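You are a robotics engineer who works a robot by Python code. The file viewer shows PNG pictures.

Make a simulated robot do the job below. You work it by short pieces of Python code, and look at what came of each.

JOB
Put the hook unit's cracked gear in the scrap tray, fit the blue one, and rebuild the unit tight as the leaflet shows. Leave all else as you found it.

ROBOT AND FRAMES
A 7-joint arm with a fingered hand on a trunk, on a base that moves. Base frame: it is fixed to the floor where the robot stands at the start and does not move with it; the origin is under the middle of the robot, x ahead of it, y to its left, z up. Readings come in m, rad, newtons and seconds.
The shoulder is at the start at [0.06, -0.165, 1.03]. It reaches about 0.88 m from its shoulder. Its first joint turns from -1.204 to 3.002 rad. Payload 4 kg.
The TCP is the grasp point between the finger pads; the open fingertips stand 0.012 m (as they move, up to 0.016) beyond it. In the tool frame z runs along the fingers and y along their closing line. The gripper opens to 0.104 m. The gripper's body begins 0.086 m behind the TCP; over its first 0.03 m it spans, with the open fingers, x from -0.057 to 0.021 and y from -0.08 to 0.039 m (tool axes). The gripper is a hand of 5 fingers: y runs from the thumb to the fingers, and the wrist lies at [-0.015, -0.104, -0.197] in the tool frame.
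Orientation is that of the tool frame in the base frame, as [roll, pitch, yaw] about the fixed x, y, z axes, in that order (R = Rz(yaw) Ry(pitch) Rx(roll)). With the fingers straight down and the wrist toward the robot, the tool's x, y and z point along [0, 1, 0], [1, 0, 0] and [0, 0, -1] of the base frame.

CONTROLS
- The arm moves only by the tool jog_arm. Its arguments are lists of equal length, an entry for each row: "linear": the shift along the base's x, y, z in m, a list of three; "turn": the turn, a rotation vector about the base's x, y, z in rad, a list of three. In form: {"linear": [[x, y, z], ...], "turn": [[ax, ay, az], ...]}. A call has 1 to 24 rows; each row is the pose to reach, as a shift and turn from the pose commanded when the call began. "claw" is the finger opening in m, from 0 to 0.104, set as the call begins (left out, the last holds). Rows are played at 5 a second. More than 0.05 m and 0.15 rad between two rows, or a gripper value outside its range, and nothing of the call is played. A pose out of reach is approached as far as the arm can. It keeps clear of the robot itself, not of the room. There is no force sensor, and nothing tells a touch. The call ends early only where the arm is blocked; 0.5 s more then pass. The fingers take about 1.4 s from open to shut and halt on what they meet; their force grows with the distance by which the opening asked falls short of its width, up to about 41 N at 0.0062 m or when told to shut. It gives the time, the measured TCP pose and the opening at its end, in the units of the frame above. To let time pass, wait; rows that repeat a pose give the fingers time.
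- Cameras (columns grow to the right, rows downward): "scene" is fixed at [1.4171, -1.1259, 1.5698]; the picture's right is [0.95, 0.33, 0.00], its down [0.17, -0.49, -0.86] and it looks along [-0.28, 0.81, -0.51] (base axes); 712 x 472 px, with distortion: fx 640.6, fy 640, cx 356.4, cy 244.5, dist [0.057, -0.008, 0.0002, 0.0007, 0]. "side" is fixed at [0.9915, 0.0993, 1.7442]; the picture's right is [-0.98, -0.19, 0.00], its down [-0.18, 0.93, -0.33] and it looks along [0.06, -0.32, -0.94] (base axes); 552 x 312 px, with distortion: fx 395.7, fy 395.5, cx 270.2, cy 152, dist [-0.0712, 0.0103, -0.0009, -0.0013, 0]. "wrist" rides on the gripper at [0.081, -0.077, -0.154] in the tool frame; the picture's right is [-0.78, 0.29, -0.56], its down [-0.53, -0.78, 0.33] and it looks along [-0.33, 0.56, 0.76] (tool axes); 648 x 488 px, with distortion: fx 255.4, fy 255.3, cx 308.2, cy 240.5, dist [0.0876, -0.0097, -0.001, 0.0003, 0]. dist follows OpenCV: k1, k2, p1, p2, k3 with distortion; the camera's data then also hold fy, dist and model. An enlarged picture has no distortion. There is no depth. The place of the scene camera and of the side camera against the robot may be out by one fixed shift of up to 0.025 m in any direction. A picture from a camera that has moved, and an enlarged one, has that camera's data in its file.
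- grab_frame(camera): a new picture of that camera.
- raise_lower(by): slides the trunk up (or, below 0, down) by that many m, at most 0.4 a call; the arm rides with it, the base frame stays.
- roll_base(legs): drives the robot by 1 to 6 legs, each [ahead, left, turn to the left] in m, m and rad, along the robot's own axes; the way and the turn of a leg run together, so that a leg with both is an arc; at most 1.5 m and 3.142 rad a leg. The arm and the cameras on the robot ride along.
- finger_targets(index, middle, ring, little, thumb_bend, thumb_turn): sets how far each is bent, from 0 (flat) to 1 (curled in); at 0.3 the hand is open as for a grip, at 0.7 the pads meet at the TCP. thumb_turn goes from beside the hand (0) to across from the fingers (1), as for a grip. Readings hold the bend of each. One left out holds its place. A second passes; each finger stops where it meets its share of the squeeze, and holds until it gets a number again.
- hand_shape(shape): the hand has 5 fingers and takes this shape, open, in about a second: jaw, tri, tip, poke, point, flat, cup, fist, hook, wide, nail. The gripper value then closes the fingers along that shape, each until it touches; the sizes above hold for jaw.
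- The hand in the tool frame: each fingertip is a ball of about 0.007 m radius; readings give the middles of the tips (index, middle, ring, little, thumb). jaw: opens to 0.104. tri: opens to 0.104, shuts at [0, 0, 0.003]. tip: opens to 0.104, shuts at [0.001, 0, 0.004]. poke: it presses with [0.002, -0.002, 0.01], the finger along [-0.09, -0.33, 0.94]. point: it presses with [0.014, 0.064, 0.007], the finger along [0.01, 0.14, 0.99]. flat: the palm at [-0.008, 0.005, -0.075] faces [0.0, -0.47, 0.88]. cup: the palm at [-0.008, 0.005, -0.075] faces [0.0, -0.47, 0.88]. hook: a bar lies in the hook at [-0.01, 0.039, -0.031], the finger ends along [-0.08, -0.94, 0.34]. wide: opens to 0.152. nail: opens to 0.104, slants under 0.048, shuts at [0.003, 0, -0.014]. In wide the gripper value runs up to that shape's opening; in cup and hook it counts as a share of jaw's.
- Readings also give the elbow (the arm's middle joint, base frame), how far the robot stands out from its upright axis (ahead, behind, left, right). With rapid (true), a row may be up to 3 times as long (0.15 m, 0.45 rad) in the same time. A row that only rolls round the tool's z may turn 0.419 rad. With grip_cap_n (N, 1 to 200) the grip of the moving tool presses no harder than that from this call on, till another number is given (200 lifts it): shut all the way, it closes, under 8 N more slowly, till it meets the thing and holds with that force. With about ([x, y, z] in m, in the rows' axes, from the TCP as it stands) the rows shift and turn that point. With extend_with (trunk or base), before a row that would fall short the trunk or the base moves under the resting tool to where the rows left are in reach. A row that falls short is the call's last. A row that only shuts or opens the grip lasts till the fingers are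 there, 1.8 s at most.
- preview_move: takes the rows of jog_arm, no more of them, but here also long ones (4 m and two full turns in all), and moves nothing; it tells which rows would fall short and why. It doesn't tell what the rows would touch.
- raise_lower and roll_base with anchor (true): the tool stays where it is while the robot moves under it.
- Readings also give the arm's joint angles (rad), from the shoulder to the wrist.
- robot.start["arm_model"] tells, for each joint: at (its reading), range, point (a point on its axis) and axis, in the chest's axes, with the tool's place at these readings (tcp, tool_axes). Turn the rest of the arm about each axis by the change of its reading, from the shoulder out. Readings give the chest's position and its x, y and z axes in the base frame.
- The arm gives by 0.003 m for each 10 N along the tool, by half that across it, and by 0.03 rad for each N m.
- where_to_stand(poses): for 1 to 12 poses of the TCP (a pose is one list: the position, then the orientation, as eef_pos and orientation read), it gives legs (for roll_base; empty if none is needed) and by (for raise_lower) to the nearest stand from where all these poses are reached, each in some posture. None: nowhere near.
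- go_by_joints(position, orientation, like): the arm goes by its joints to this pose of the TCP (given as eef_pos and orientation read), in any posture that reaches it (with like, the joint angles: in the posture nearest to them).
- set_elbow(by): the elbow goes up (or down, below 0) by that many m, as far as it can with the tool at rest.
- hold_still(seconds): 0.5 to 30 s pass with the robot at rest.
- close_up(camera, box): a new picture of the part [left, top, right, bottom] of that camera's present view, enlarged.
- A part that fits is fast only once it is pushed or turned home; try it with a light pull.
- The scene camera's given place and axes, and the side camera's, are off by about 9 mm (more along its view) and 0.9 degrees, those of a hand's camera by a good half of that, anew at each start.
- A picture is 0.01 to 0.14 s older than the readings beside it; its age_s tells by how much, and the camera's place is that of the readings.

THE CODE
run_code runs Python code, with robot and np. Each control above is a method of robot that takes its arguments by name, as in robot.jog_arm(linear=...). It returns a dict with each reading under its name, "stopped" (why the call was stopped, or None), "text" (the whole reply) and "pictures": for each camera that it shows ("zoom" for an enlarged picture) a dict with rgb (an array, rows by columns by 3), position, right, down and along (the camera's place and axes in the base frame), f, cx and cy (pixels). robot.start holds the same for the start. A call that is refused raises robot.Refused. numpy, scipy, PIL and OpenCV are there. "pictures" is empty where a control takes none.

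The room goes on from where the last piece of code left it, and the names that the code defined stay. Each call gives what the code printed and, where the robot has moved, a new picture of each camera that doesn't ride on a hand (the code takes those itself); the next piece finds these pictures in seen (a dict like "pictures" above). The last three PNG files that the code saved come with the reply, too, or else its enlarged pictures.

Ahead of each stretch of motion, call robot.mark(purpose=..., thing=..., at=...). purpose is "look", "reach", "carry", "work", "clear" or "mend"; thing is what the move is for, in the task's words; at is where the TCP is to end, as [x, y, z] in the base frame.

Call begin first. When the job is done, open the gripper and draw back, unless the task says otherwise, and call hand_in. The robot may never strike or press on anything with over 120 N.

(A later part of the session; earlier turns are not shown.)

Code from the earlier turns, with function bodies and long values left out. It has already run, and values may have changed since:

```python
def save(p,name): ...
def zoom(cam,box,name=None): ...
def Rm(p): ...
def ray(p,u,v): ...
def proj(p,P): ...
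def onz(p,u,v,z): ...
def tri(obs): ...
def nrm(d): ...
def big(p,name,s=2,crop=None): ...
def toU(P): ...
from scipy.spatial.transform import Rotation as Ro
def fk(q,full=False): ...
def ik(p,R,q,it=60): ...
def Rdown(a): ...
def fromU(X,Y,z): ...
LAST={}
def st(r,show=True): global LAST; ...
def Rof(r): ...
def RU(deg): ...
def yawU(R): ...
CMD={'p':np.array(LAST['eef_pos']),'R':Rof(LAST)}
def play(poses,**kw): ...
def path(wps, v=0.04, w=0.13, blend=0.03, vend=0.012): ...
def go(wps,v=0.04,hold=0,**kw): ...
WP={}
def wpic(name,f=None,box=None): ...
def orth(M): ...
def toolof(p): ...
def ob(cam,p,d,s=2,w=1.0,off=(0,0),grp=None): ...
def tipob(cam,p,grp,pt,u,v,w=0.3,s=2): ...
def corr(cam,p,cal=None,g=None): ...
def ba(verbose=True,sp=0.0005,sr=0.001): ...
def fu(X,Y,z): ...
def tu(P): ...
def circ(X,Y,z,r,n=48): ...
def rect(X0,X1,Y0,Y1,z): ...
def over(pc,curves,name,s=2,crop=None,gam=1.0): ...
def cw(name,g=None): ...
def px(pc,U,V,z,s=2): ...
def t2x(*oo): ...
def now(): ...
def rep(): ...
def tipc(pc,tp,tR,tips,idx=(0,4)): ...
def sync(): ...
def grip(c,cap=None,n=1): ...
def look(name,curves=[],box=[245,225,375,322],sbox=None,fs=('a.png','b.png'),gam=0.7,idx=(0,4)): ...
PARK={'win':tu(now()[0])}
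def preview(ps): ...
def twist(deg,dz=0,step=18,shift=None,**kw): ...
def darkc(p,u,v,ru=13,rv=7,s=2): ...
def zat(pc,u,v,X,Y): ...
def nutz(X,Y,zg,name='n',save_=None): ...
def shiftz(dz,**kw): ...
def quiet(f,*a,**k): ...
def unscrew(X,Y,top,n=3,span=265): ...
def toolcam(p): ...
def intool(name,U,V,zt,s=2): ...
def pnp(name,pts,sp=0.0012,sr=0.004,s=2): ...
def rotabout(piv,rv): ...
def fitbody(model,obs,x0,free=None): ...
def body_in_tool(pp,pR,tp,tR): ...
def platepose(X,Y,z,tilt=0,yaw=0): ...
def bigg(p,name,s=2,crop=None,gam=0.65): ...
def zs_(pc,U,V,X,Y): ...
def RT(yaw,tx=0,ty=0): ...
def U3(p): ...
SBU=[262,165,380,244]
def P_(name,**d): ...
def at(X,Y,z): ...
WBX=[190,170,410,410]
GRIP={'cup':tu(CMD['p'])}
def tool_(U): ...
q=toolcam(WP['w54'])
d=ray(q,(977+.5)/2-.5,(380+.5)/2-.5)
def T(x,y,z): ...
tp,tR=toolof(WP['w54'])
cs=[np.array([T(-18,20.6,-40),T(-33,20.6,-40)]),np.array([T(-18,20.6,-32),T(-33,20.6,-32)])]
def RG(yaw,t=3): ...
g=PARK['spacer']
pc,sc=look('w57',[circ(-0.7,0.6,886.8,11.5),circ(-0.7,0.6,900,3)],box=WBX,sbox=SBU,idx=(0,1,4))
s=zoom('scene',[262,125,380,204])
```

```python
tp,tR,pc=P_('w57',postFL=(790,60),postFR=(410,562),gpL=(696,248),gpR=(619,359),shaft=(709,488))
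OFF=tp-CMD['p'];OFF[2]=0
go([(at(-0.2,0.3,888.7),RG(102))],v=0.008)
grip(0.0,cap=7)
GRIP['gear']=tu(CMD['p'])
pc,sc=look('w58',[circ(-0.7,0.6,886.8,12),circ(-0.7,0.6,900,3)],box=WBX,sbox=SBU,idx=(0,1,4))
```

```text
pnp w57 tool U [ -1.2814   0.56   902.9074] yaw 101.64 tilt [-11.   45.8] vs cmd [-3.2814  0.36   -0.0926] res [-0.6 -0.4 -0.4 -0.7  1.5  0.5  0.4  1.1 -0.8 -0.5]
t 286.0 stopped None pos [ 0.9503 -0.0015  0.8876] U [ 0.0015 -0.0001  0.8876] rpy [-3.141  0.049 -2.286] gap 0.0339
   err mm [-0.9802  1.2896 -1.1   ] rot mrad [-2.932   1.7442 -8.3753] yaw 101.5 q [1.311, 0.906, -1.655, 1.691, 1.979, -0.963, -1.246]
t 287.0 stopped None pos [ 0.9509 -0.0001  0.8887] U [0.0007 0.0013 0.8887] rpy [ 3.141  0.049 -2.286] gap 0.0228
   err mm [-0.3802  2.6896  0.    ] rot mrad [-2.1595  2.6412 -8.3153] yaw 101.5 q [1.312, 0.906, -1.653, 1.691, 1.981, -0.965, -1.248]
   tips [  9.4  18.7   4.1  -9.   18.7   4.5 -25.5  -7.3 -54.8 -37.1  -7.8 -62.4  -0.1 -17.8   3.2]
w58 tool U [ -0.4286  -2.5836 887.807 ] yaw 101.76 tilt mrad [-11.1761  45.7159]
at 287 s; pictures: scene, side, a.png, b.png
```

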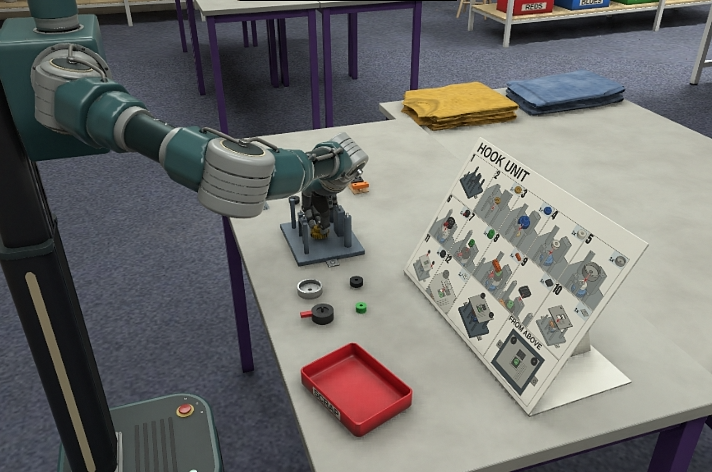

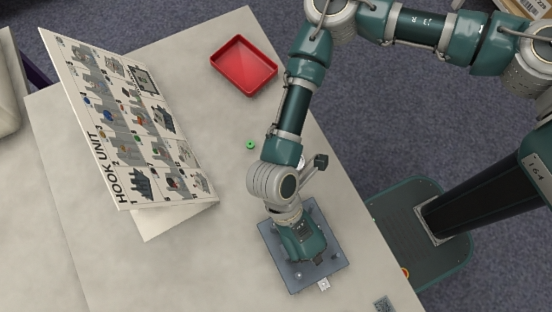

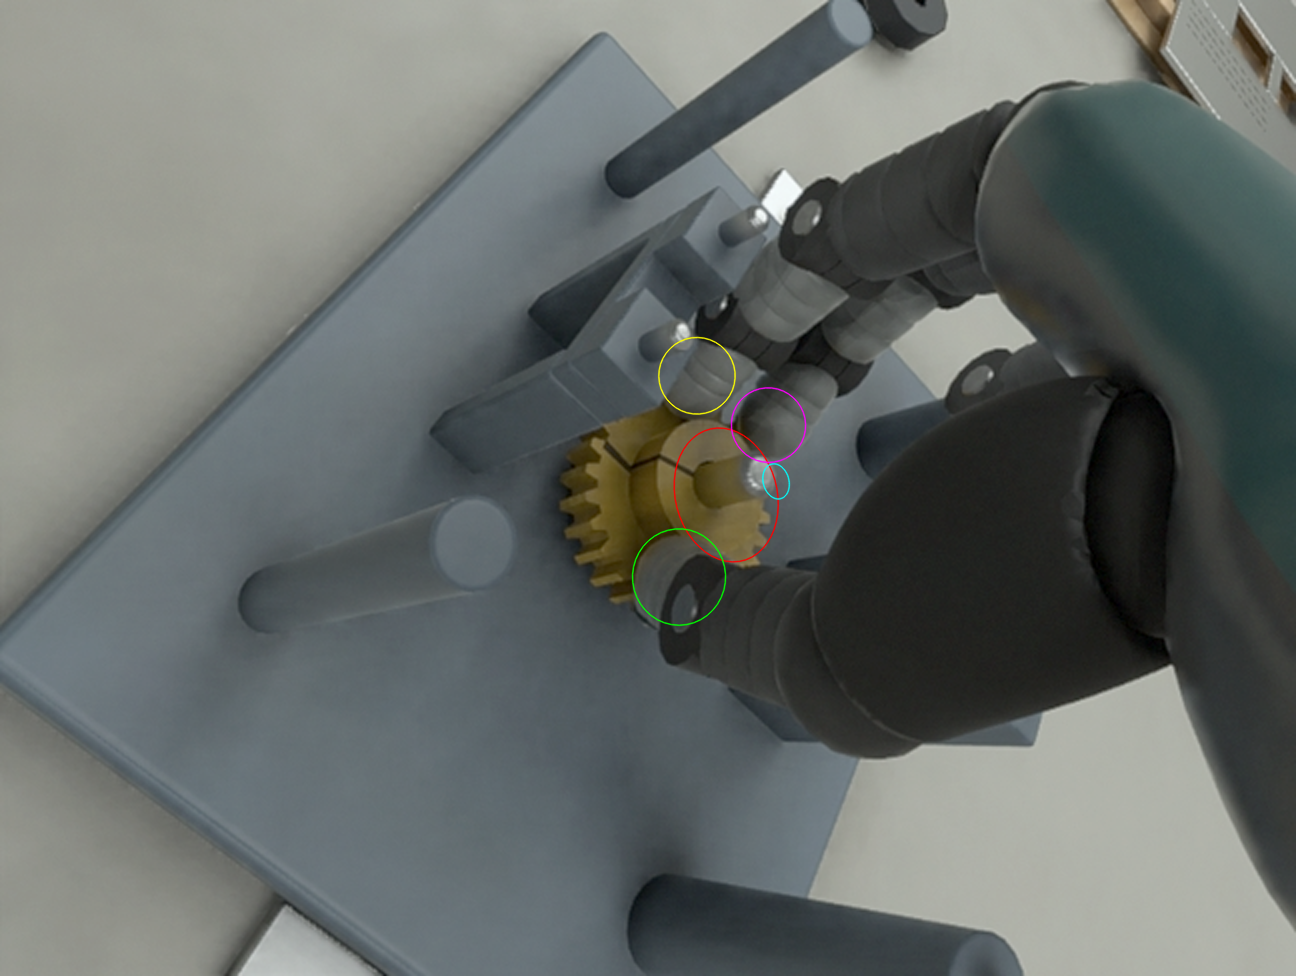

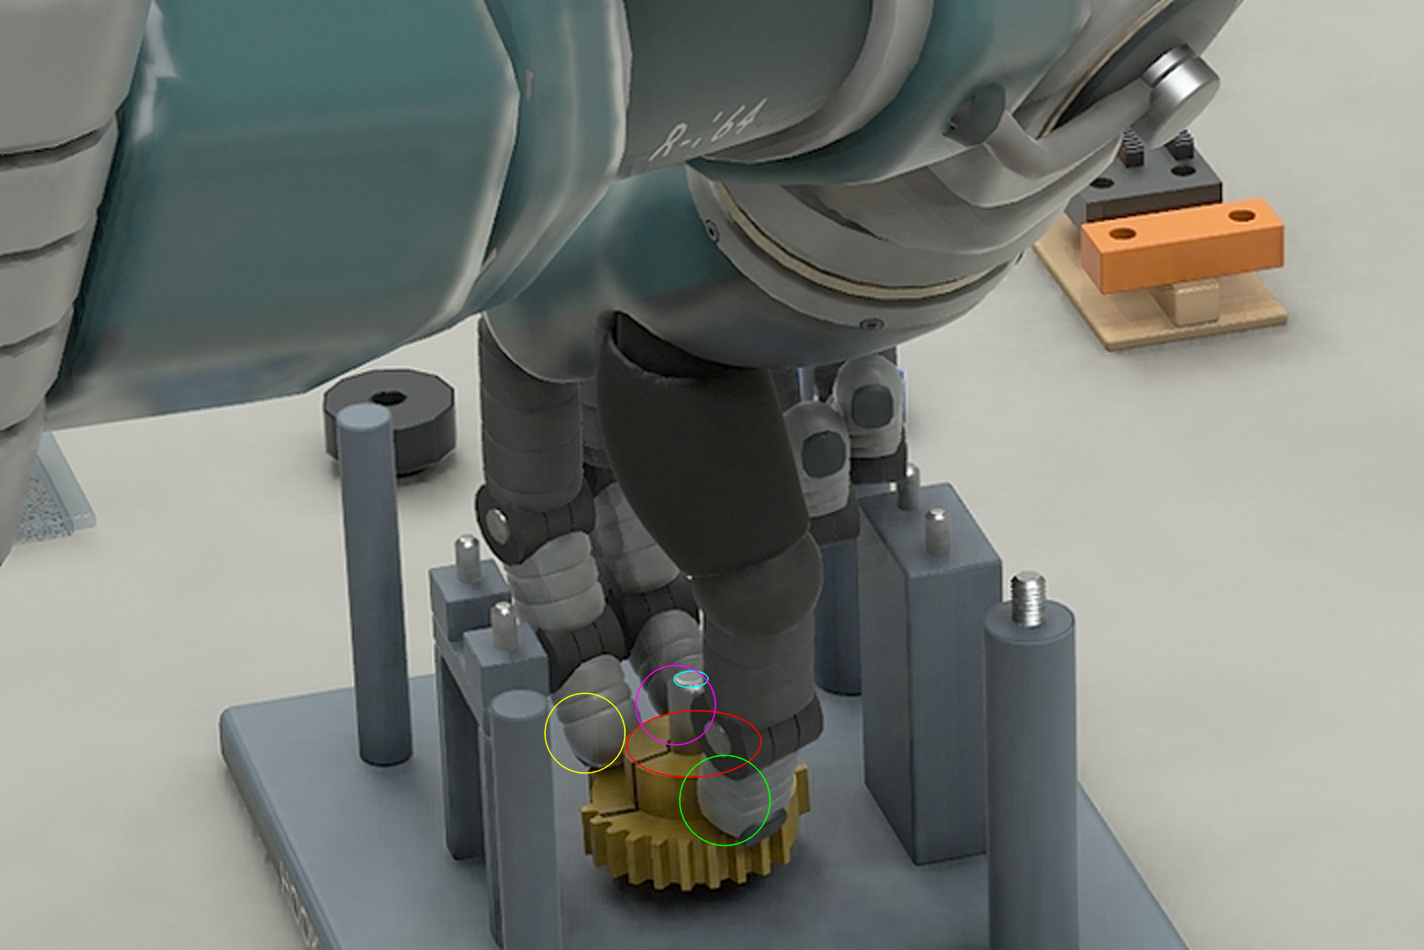

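```python
r=robot.close_up(camera='wrist',box=[255,230,363,311]);print(r['text'])
bigg(r['pictures']['zoom'],'a.png')
r=robot.close_up(camera='scene',box=[290,205,350,245]);bigg(r['pictures']['zoom'],'b.png')
tp,tR,pc=P_('w58',postFL=(848,22),postFR=(472,543),gpL=(758,215),gpR=(682,333),shaft=(760,475))
```

```text
6.02 times; it has an f, cx and cy of its own
pnp w58 tool U [ -0.7649   0.0787 888.8191] yaw 101.72 tilt [-13.8  45.9] vs cmd [-3.8463  0.1387  0.1191] res [-0.4 -0.3 -0.6 -0.3  1.   1.3  0.1  0.4  0.5 -1. ]
at 287 s; pictures: a.png, b.png
```

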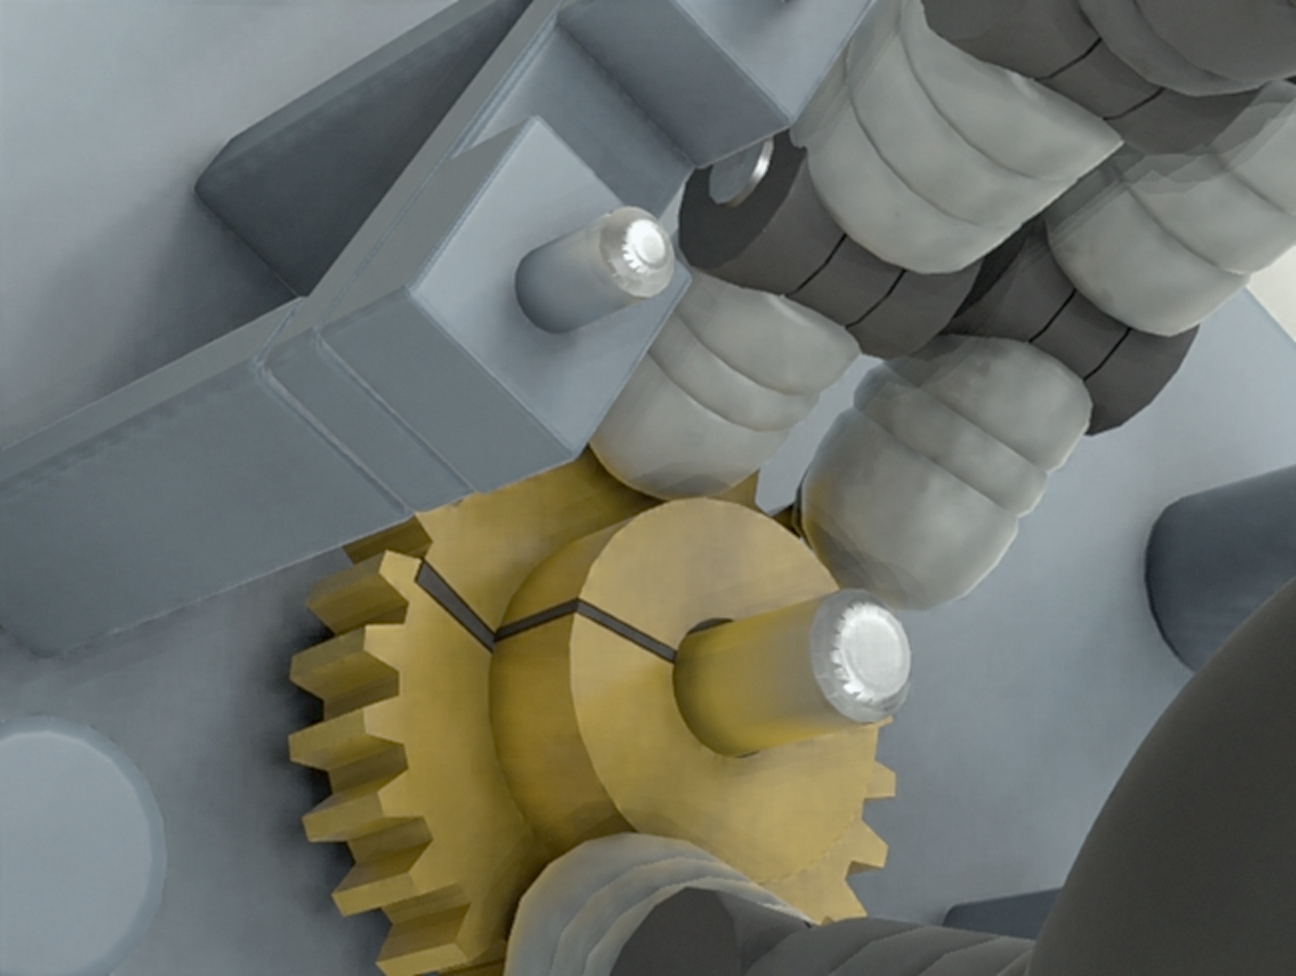

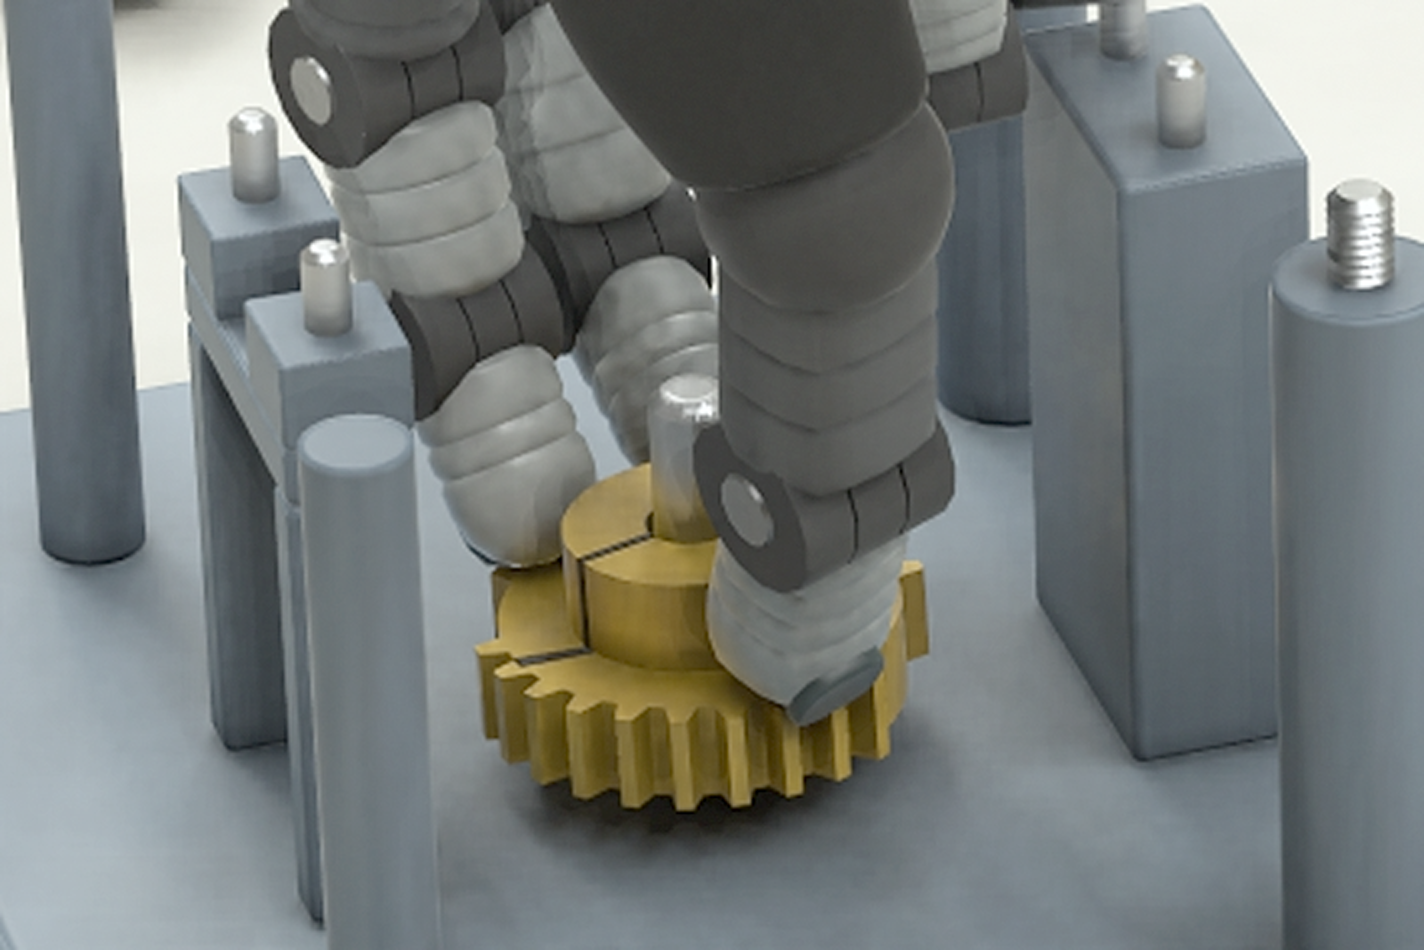

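```python
def RG2(yaw,t=2.5,a=-2): return RG(yaw,t)@Ro.from_rotvec([np.radians(a),0,0]).as_matrix()
robot.mark(purpose='mend',thing='cracked gear',at=[float(a) for a in fu(0,0,889.4)])
g=GRIP['gear']
play([(CMD['p'].copy(),CMD['R'].copy()),(fu(g[0],g[1]+0.3,889.1),RG2(102,2.75,-1)),(fu(g[0],g[1]+0.4,889.3),RG2(102))],claw=0.029)
grip(0.0,cap=7)
GRIP['gear']=tu(CMD['p'])
pc,sc=look('w59',[],box=WBX,sbox=[290,205,350,245],idx=())
```

```text
t 288.4 stopped None pos [ 0.951  -0.0013  0.8895] U [0.0017 0.0006 0.8895] rpy [ 3.104  0.043 -2.278] gap 0.027
   err mm [-0.5975  1.2461  0.2   ] rot mrad [ 1.2617  2.4516 -0.229 ] yaw 102.1 q [1.292, 0.909, -1.632, 1.667, 2.03, -0.981, -1.302]
t 289.4 stopped None pos [ 0.9507 -0.0005  0.8892] U [0.0009 0.0009 0.8892] rpy [ 3.104  0.043 -2.278] gap 0.0137
   err mm [-0.8975  2.0461 -0.1   ] rot mrad [ 1.2617  2.4516 -0.229 ] yaw 102.1 q [1.292, 0.908, -1.63, 1.667, 2.03, -0.981, -1.3]
   tips [  8.5  14.6   4.7  -9.5  14.8   4.6 -24.8  -7.9 -57.5 -35.8  -8.3 -62.9  -0.5 -17.3   3.5]
w59 tool U [  0.9588  -0.6543 889.9284] yaw 102.11 tilt mrad [-46.7964  32.3559]
at 290 s; pictures: scene, side, a.png, b.png
```

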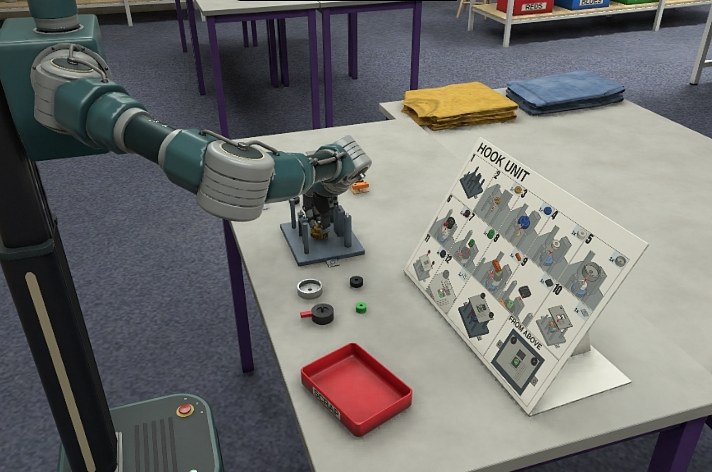

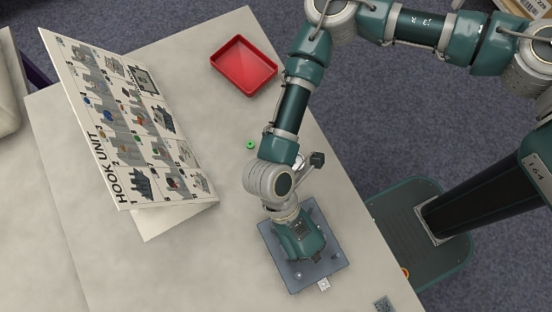

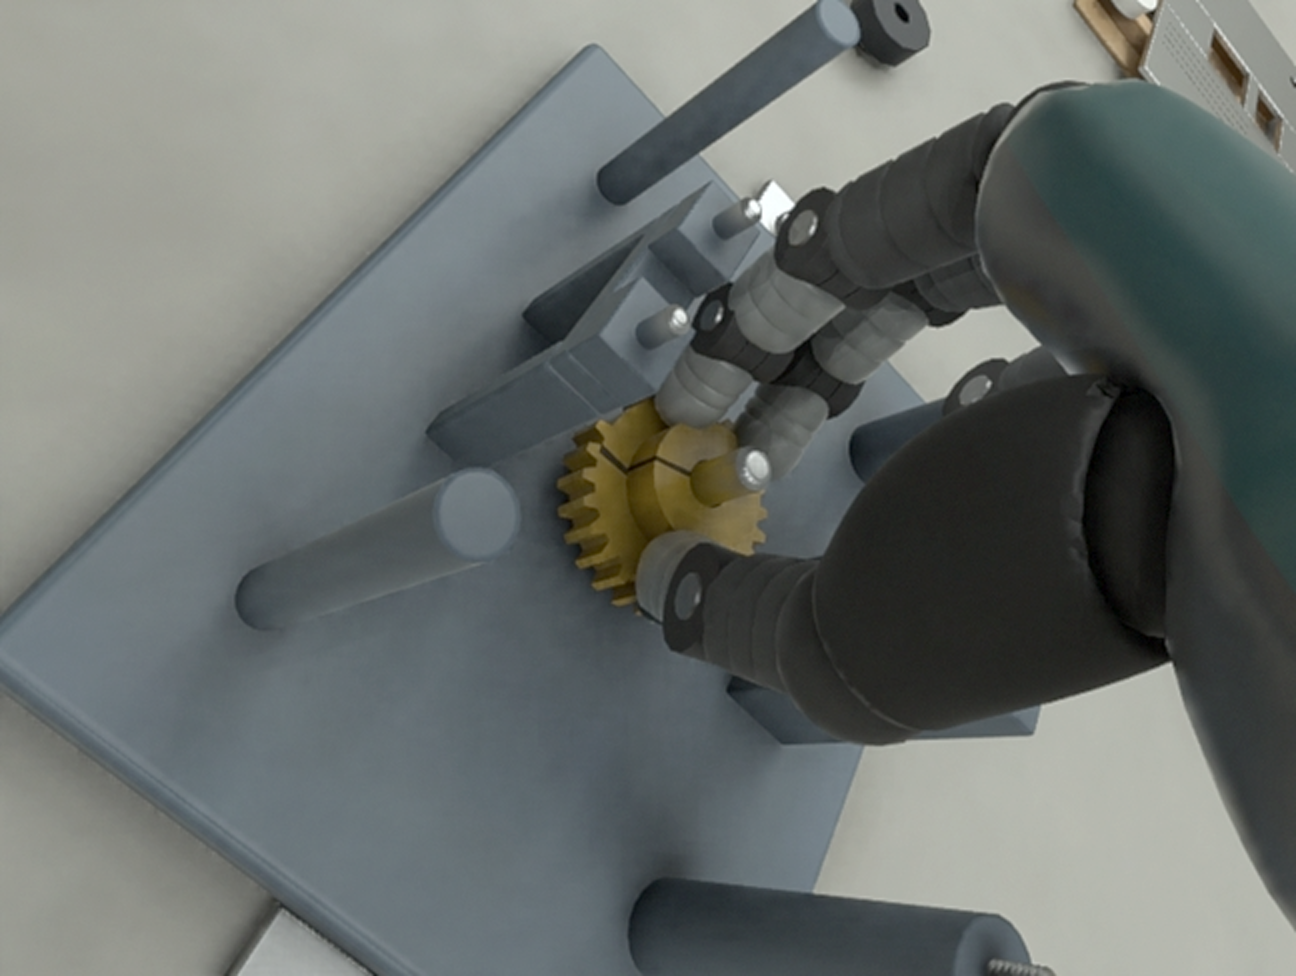

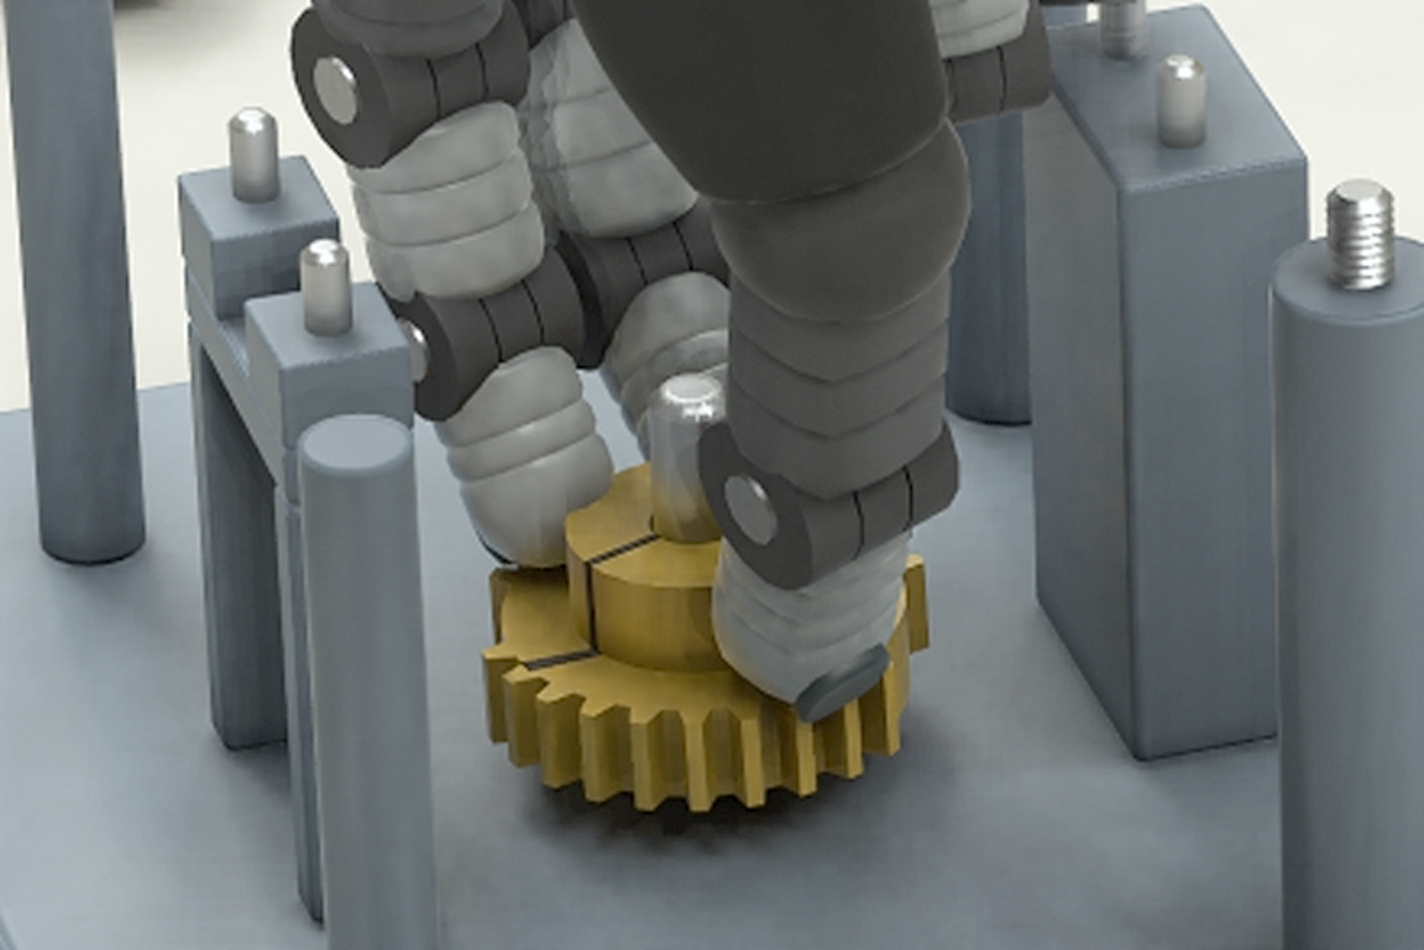

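```python
tp,tR,pc=P_('w59',postFL=(836,24),postFR=(477,514),gpL=(753,208),gpR=(679,318),shaft=(756,466))
robot.mark(purpose='carry',thing='cracked gear',at=[float(a) for a in fu(478,-80,875)])
g=GRIP['gear']
go([(fu(g[0],g[1],926),RG2(102),0.008)],v=0.012)
pc,sc=look('w60',[],box=WBX,sbox=[290,205,350,245],idx=())
print(np.array(LAST['fingertips'])*1000)
```

```text
pnp w59 tool U [  0.523   0.412 890.458] yaw 102.12 tilt [-46.7  33.2] vs cmd [-2.5584  0.072   1.158 ] res [-0.5 -0.6 -0.2 -0.5  0.2  0.7  0.2  0.6  0.4  0. ]
t 291.0 stopped None pos [ 0.9502 -0.0019  0.9264] U [ 0.0017 -0.0004  0.9264] rpy [ 3.102  0.045 -2.278] gap 0.0141
   err mm [-1.3975  0.6461  0.4   ] rot mrad [ 4.0801  2.6715 -0.1377] yaw 102.1 q [1.344, 0.934, -1.597, 1.716, 2.037, -1.035, -1.239]
w60 tool U [  1.2766  -1.3389 926.9283] yaw 102.19 tilt mrad [-46.3631  34.4611]
[[  8.9  14.9   3.7]
 [ -8.9  14.    4.3]
 [-24.5  -4.7 -65.3]
 [-37.6  -4.7 -69.3]
 [  0.5 -17.    3.5]]
at 291 s; pictures: scene, side, a.png, b.png
```

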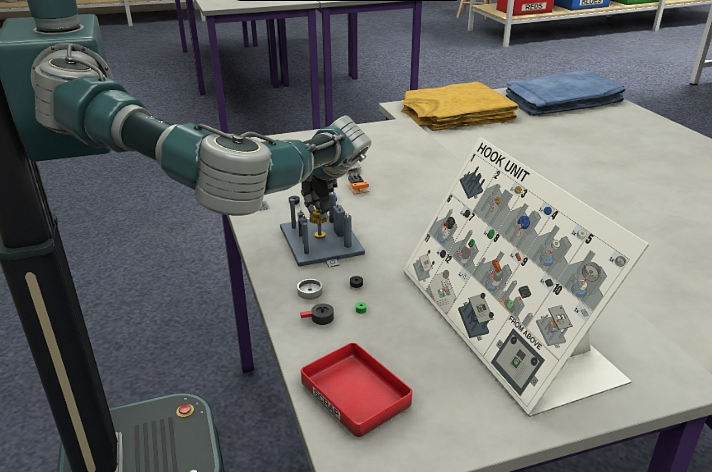

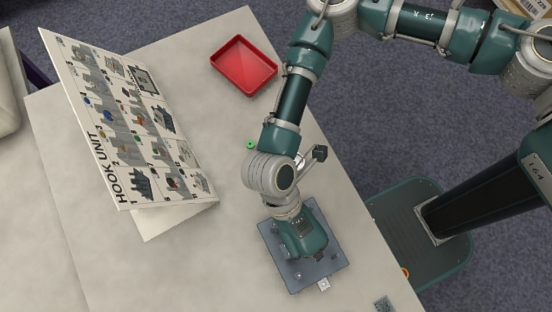

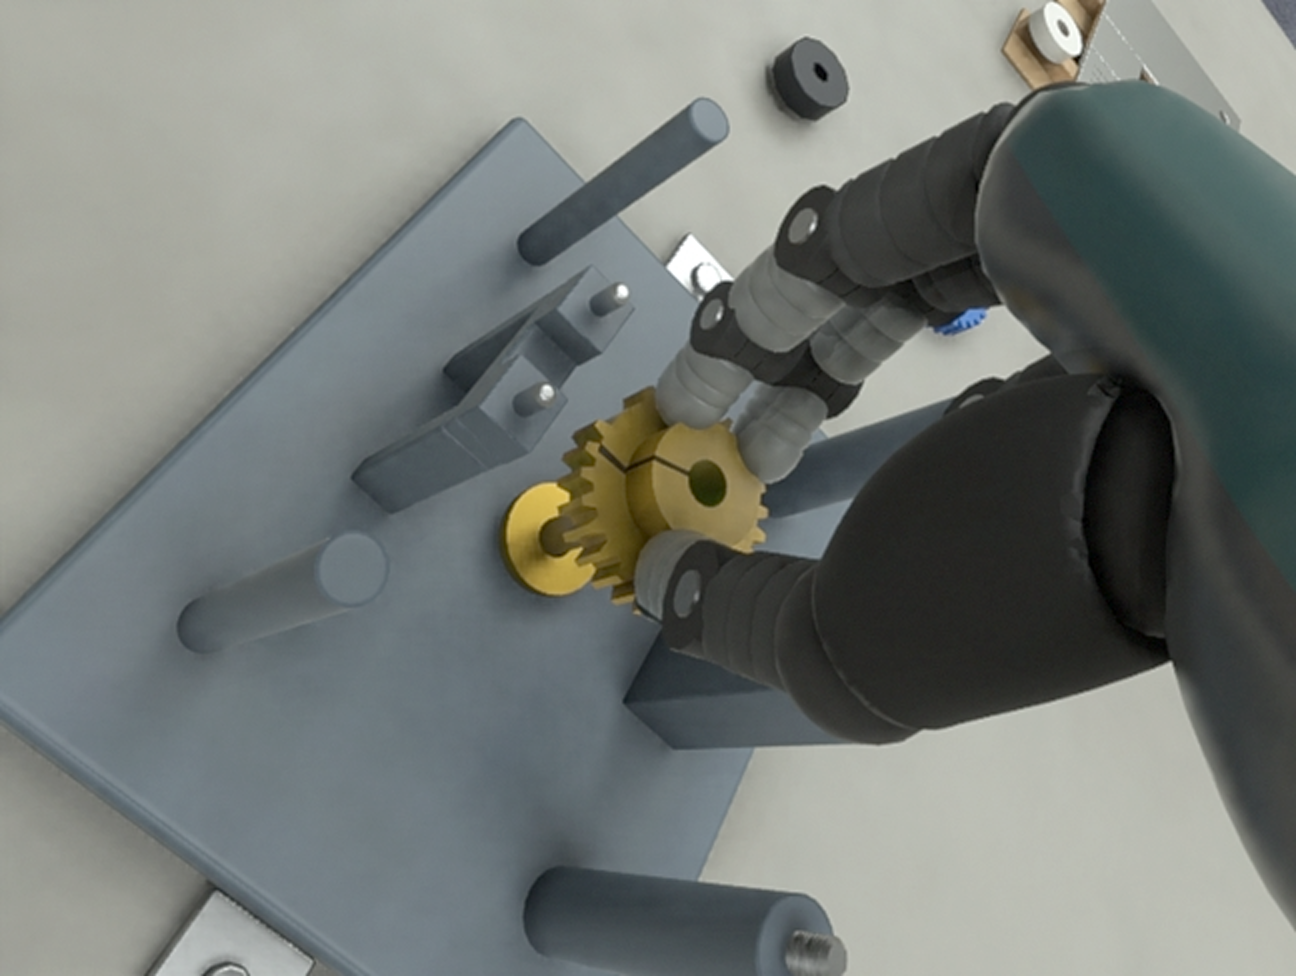

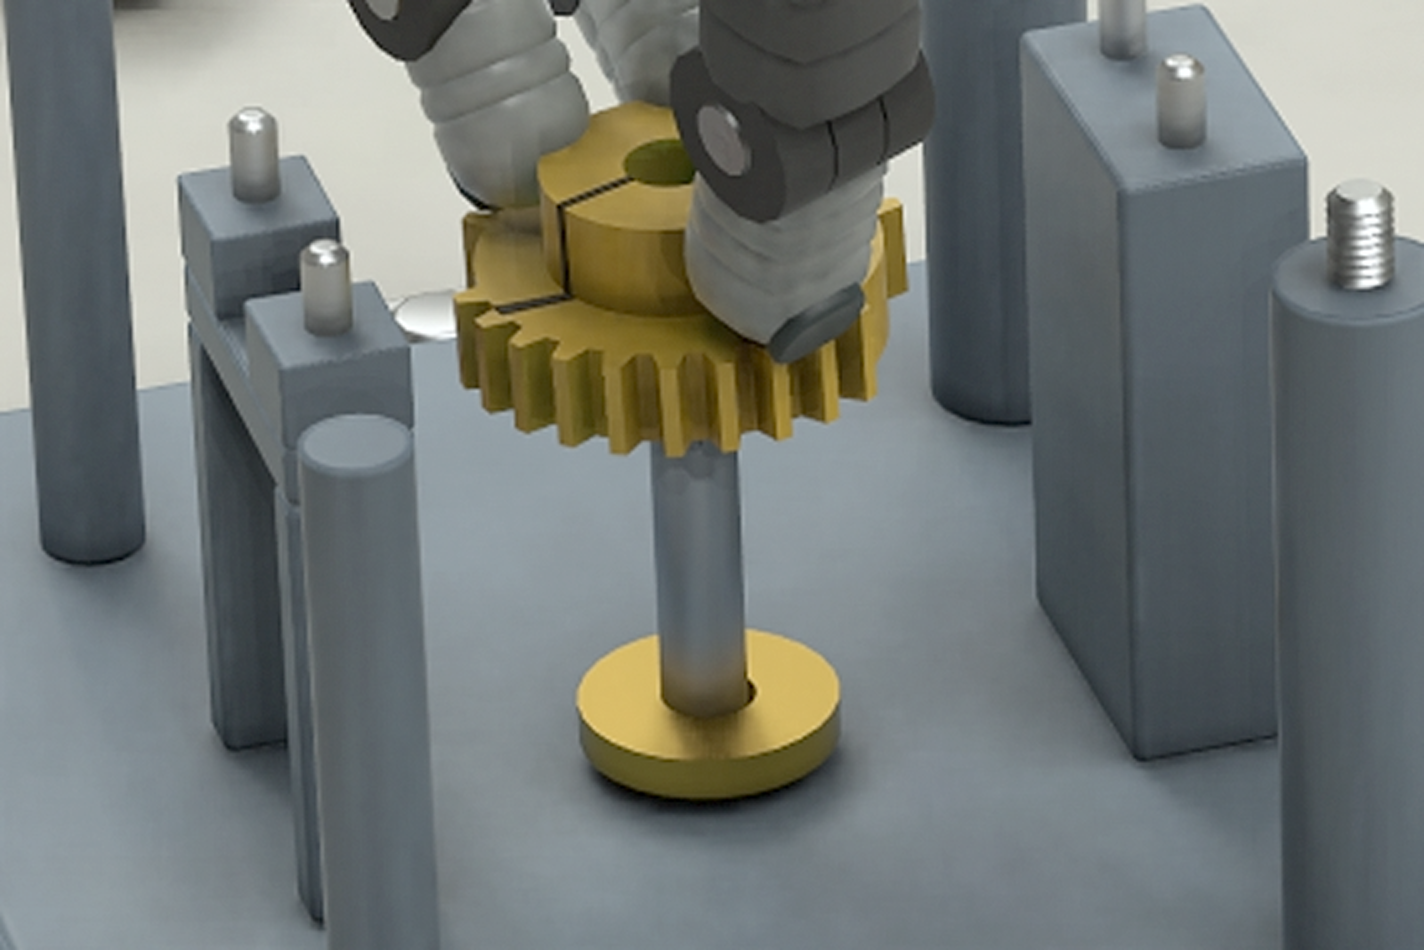

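```python
tp,tR,pc=P_('w60',postFL=(708,120),postFR=(352,568),gpL=(621,292),gpR=(545,393),studR=(831,957),boltL=(707,277))
s=zoom('scene',[285,335,435,435]);Ts=corr('s',s);bigg(s,'a.png')
s=zoom('side',[185,25,315,99]);Td=corr('d',s);bigg(s,'b.png')
```

```text
pnp w60 tool U [  0.439   -0.248  927.4512] yaw 102.18 tilt [-45.1  35.3] vs cmd [-2.6424 -0.5879  1.4512] res [-0.4  0.4 -0.6 -0.4  0.3  0.3  0.6  0.2  0.4 -0.1 -0.1 -0.3]
at 291 s; pictures: a.png, b.png
```

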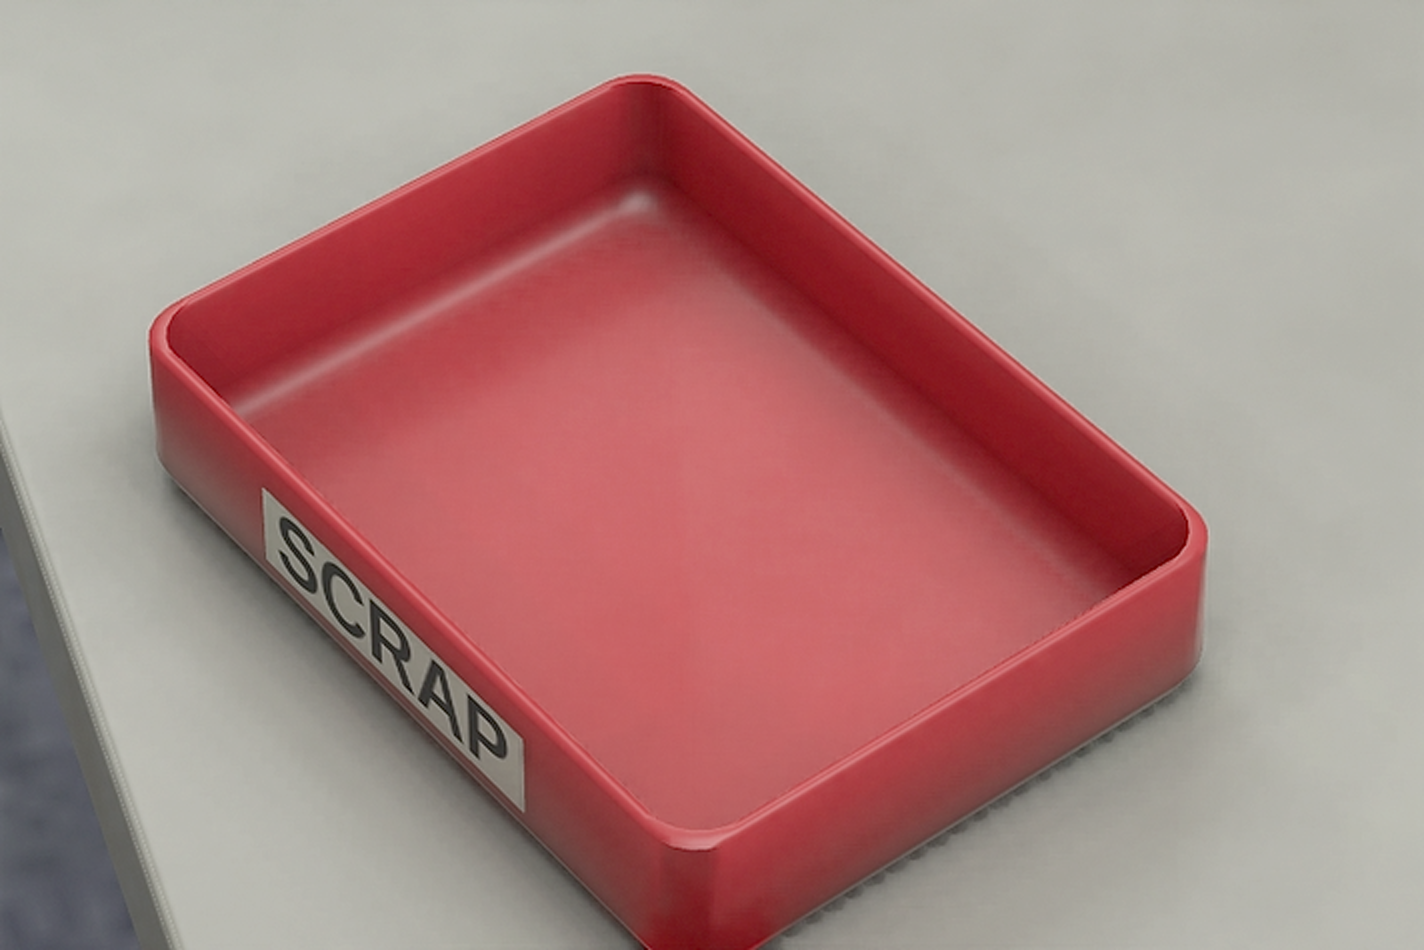

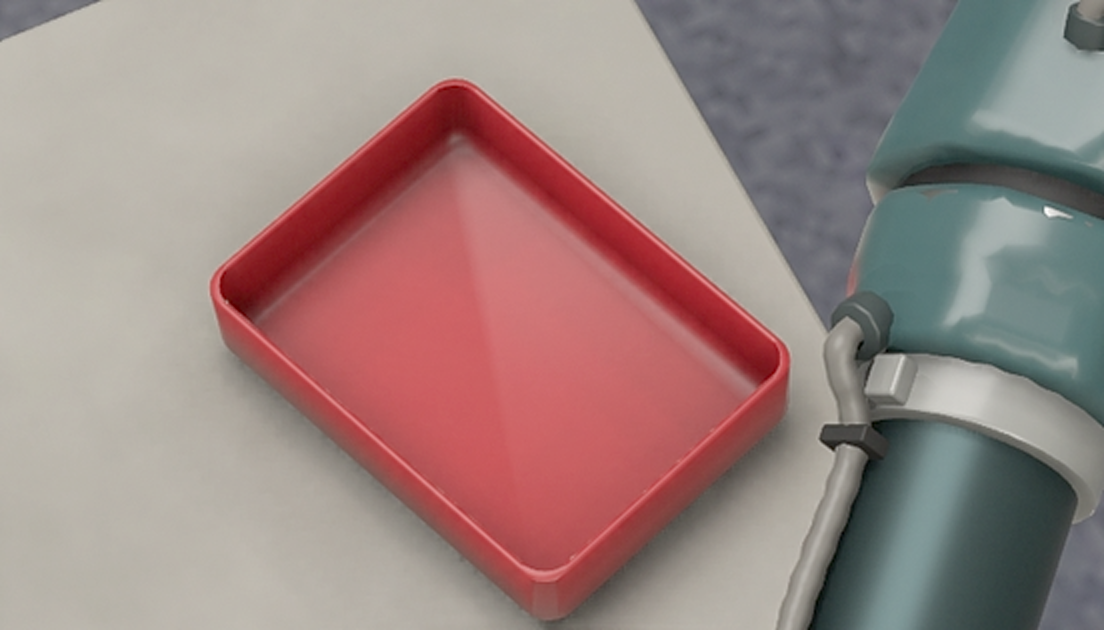

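```python
C=[]
for a,b in [((640,77),(545,577)),((158,332),(785,356)),((690,840),(452,82)),((1198,530),(216,290))]:
    U,e=t2x((Ts,*a),(Td,*b));C.append(U);print(U,e)
C=np.array(C);print(C.mean(0))
for yaw in (70,45,20):
    print(yaw);preview([(fu(3,0,975),RG2(102)),(fu(250,-40,965),RG2((102+yaw)/2)),(fu(465,-75,935),RG2(yaw)),(fu(465,-75,874),RG2(yaw))])
```

```text
[380.0712 -48.6303 880.7889] [0.81 0.81]
[ 415.747  -144.4182  881.075 ] [0.11 0.11]
[548.7379 -95.9827 880.8595] [0.69 0.69]
[512.6952  -0.0204 880.3903] [0.05 0.05]
[464.3128 -72.2629 880.7784]
70
every row is in reach
fingertips at the last pose, as now bent (base frame): [[1.16, -0.402, 0.869], [1.177, -0.397, 0.87], [1.196, -0.414, 0.939], [1.207, -0.411, 0.944], [1.178, -0.43, 0.869]]
45
every row is in reach
fingertips at the last pose, as now bent (base frame): [[1.166, -0.397, 0.869], [1.183, -0.401, 0.87], [1.193, -0.424, 0.939], [1.205, -0.426, 0.944], [1.17, -0.43, 0.869]]
20
every row is in reach
fingertips at the last pose, as now bent (base frame): [[1.173, -0.396, 0.869], [1.188, -0.407, 0.87], [1.187, -0.432, 0.939], [1.197, -0.438, 0.944], [1.164, -0.428, 0.869]]
at 291 s; pictures: scene, side
```

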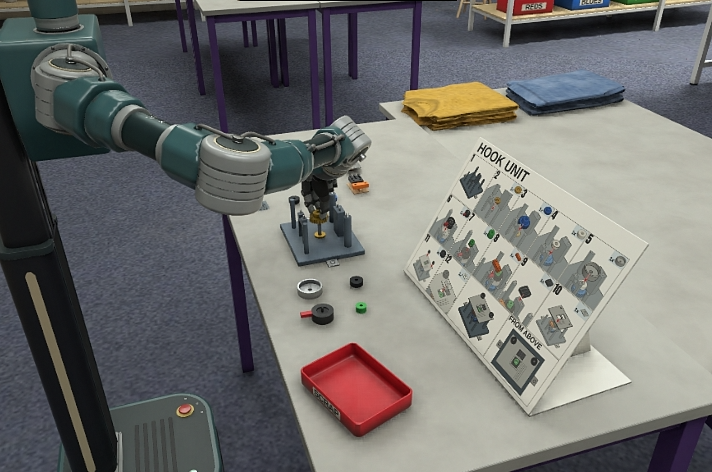

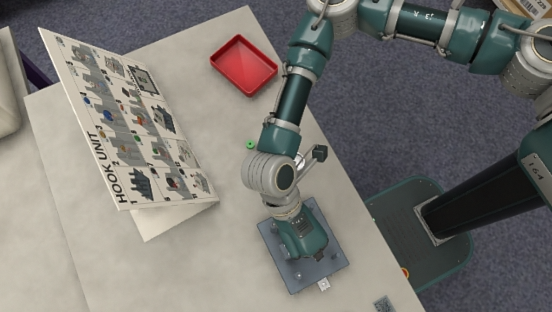

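```python
g=GRIP['gear']
go([(fu(g[0],g[1],960),RG2(102),0.03),(fu(30,-6,974),RG2(100)),(fu(250,-40,965),RG2(82)),(fu(440,-70,940),RG2(66)),(fu(465,-73,915),RG2(65)),(fu(465,-73,882),RG2(65),0.025),(fu(465,-73,873.8),RG2(65),0.005)],v=0.04)
pc,sc=look('w61',[],box=WBX,idx=())
```

```text
t 295.0 stopped None pos [ 1.1736 -0.4109  0.8749] U [ 0.4622 -0.0721  0.8749] rpy [ 3.105  0.042 -2.929] gap 0.0154
   err mm [-1.0112  2.7573  1.1   ] rot mrad [ 1.2966  1.9555 -5.5013] yaw 64.8 q [1.134, 1.395, -1.639, 0.878, 2.555, -1.293, -1.983]
w61 tool U [461.9923 -73.0273 875.0294] yaw 64.87 tilt mrad [-14.57   52.502]
at 295 s; pictures: scene, side, a.png, b.png
```

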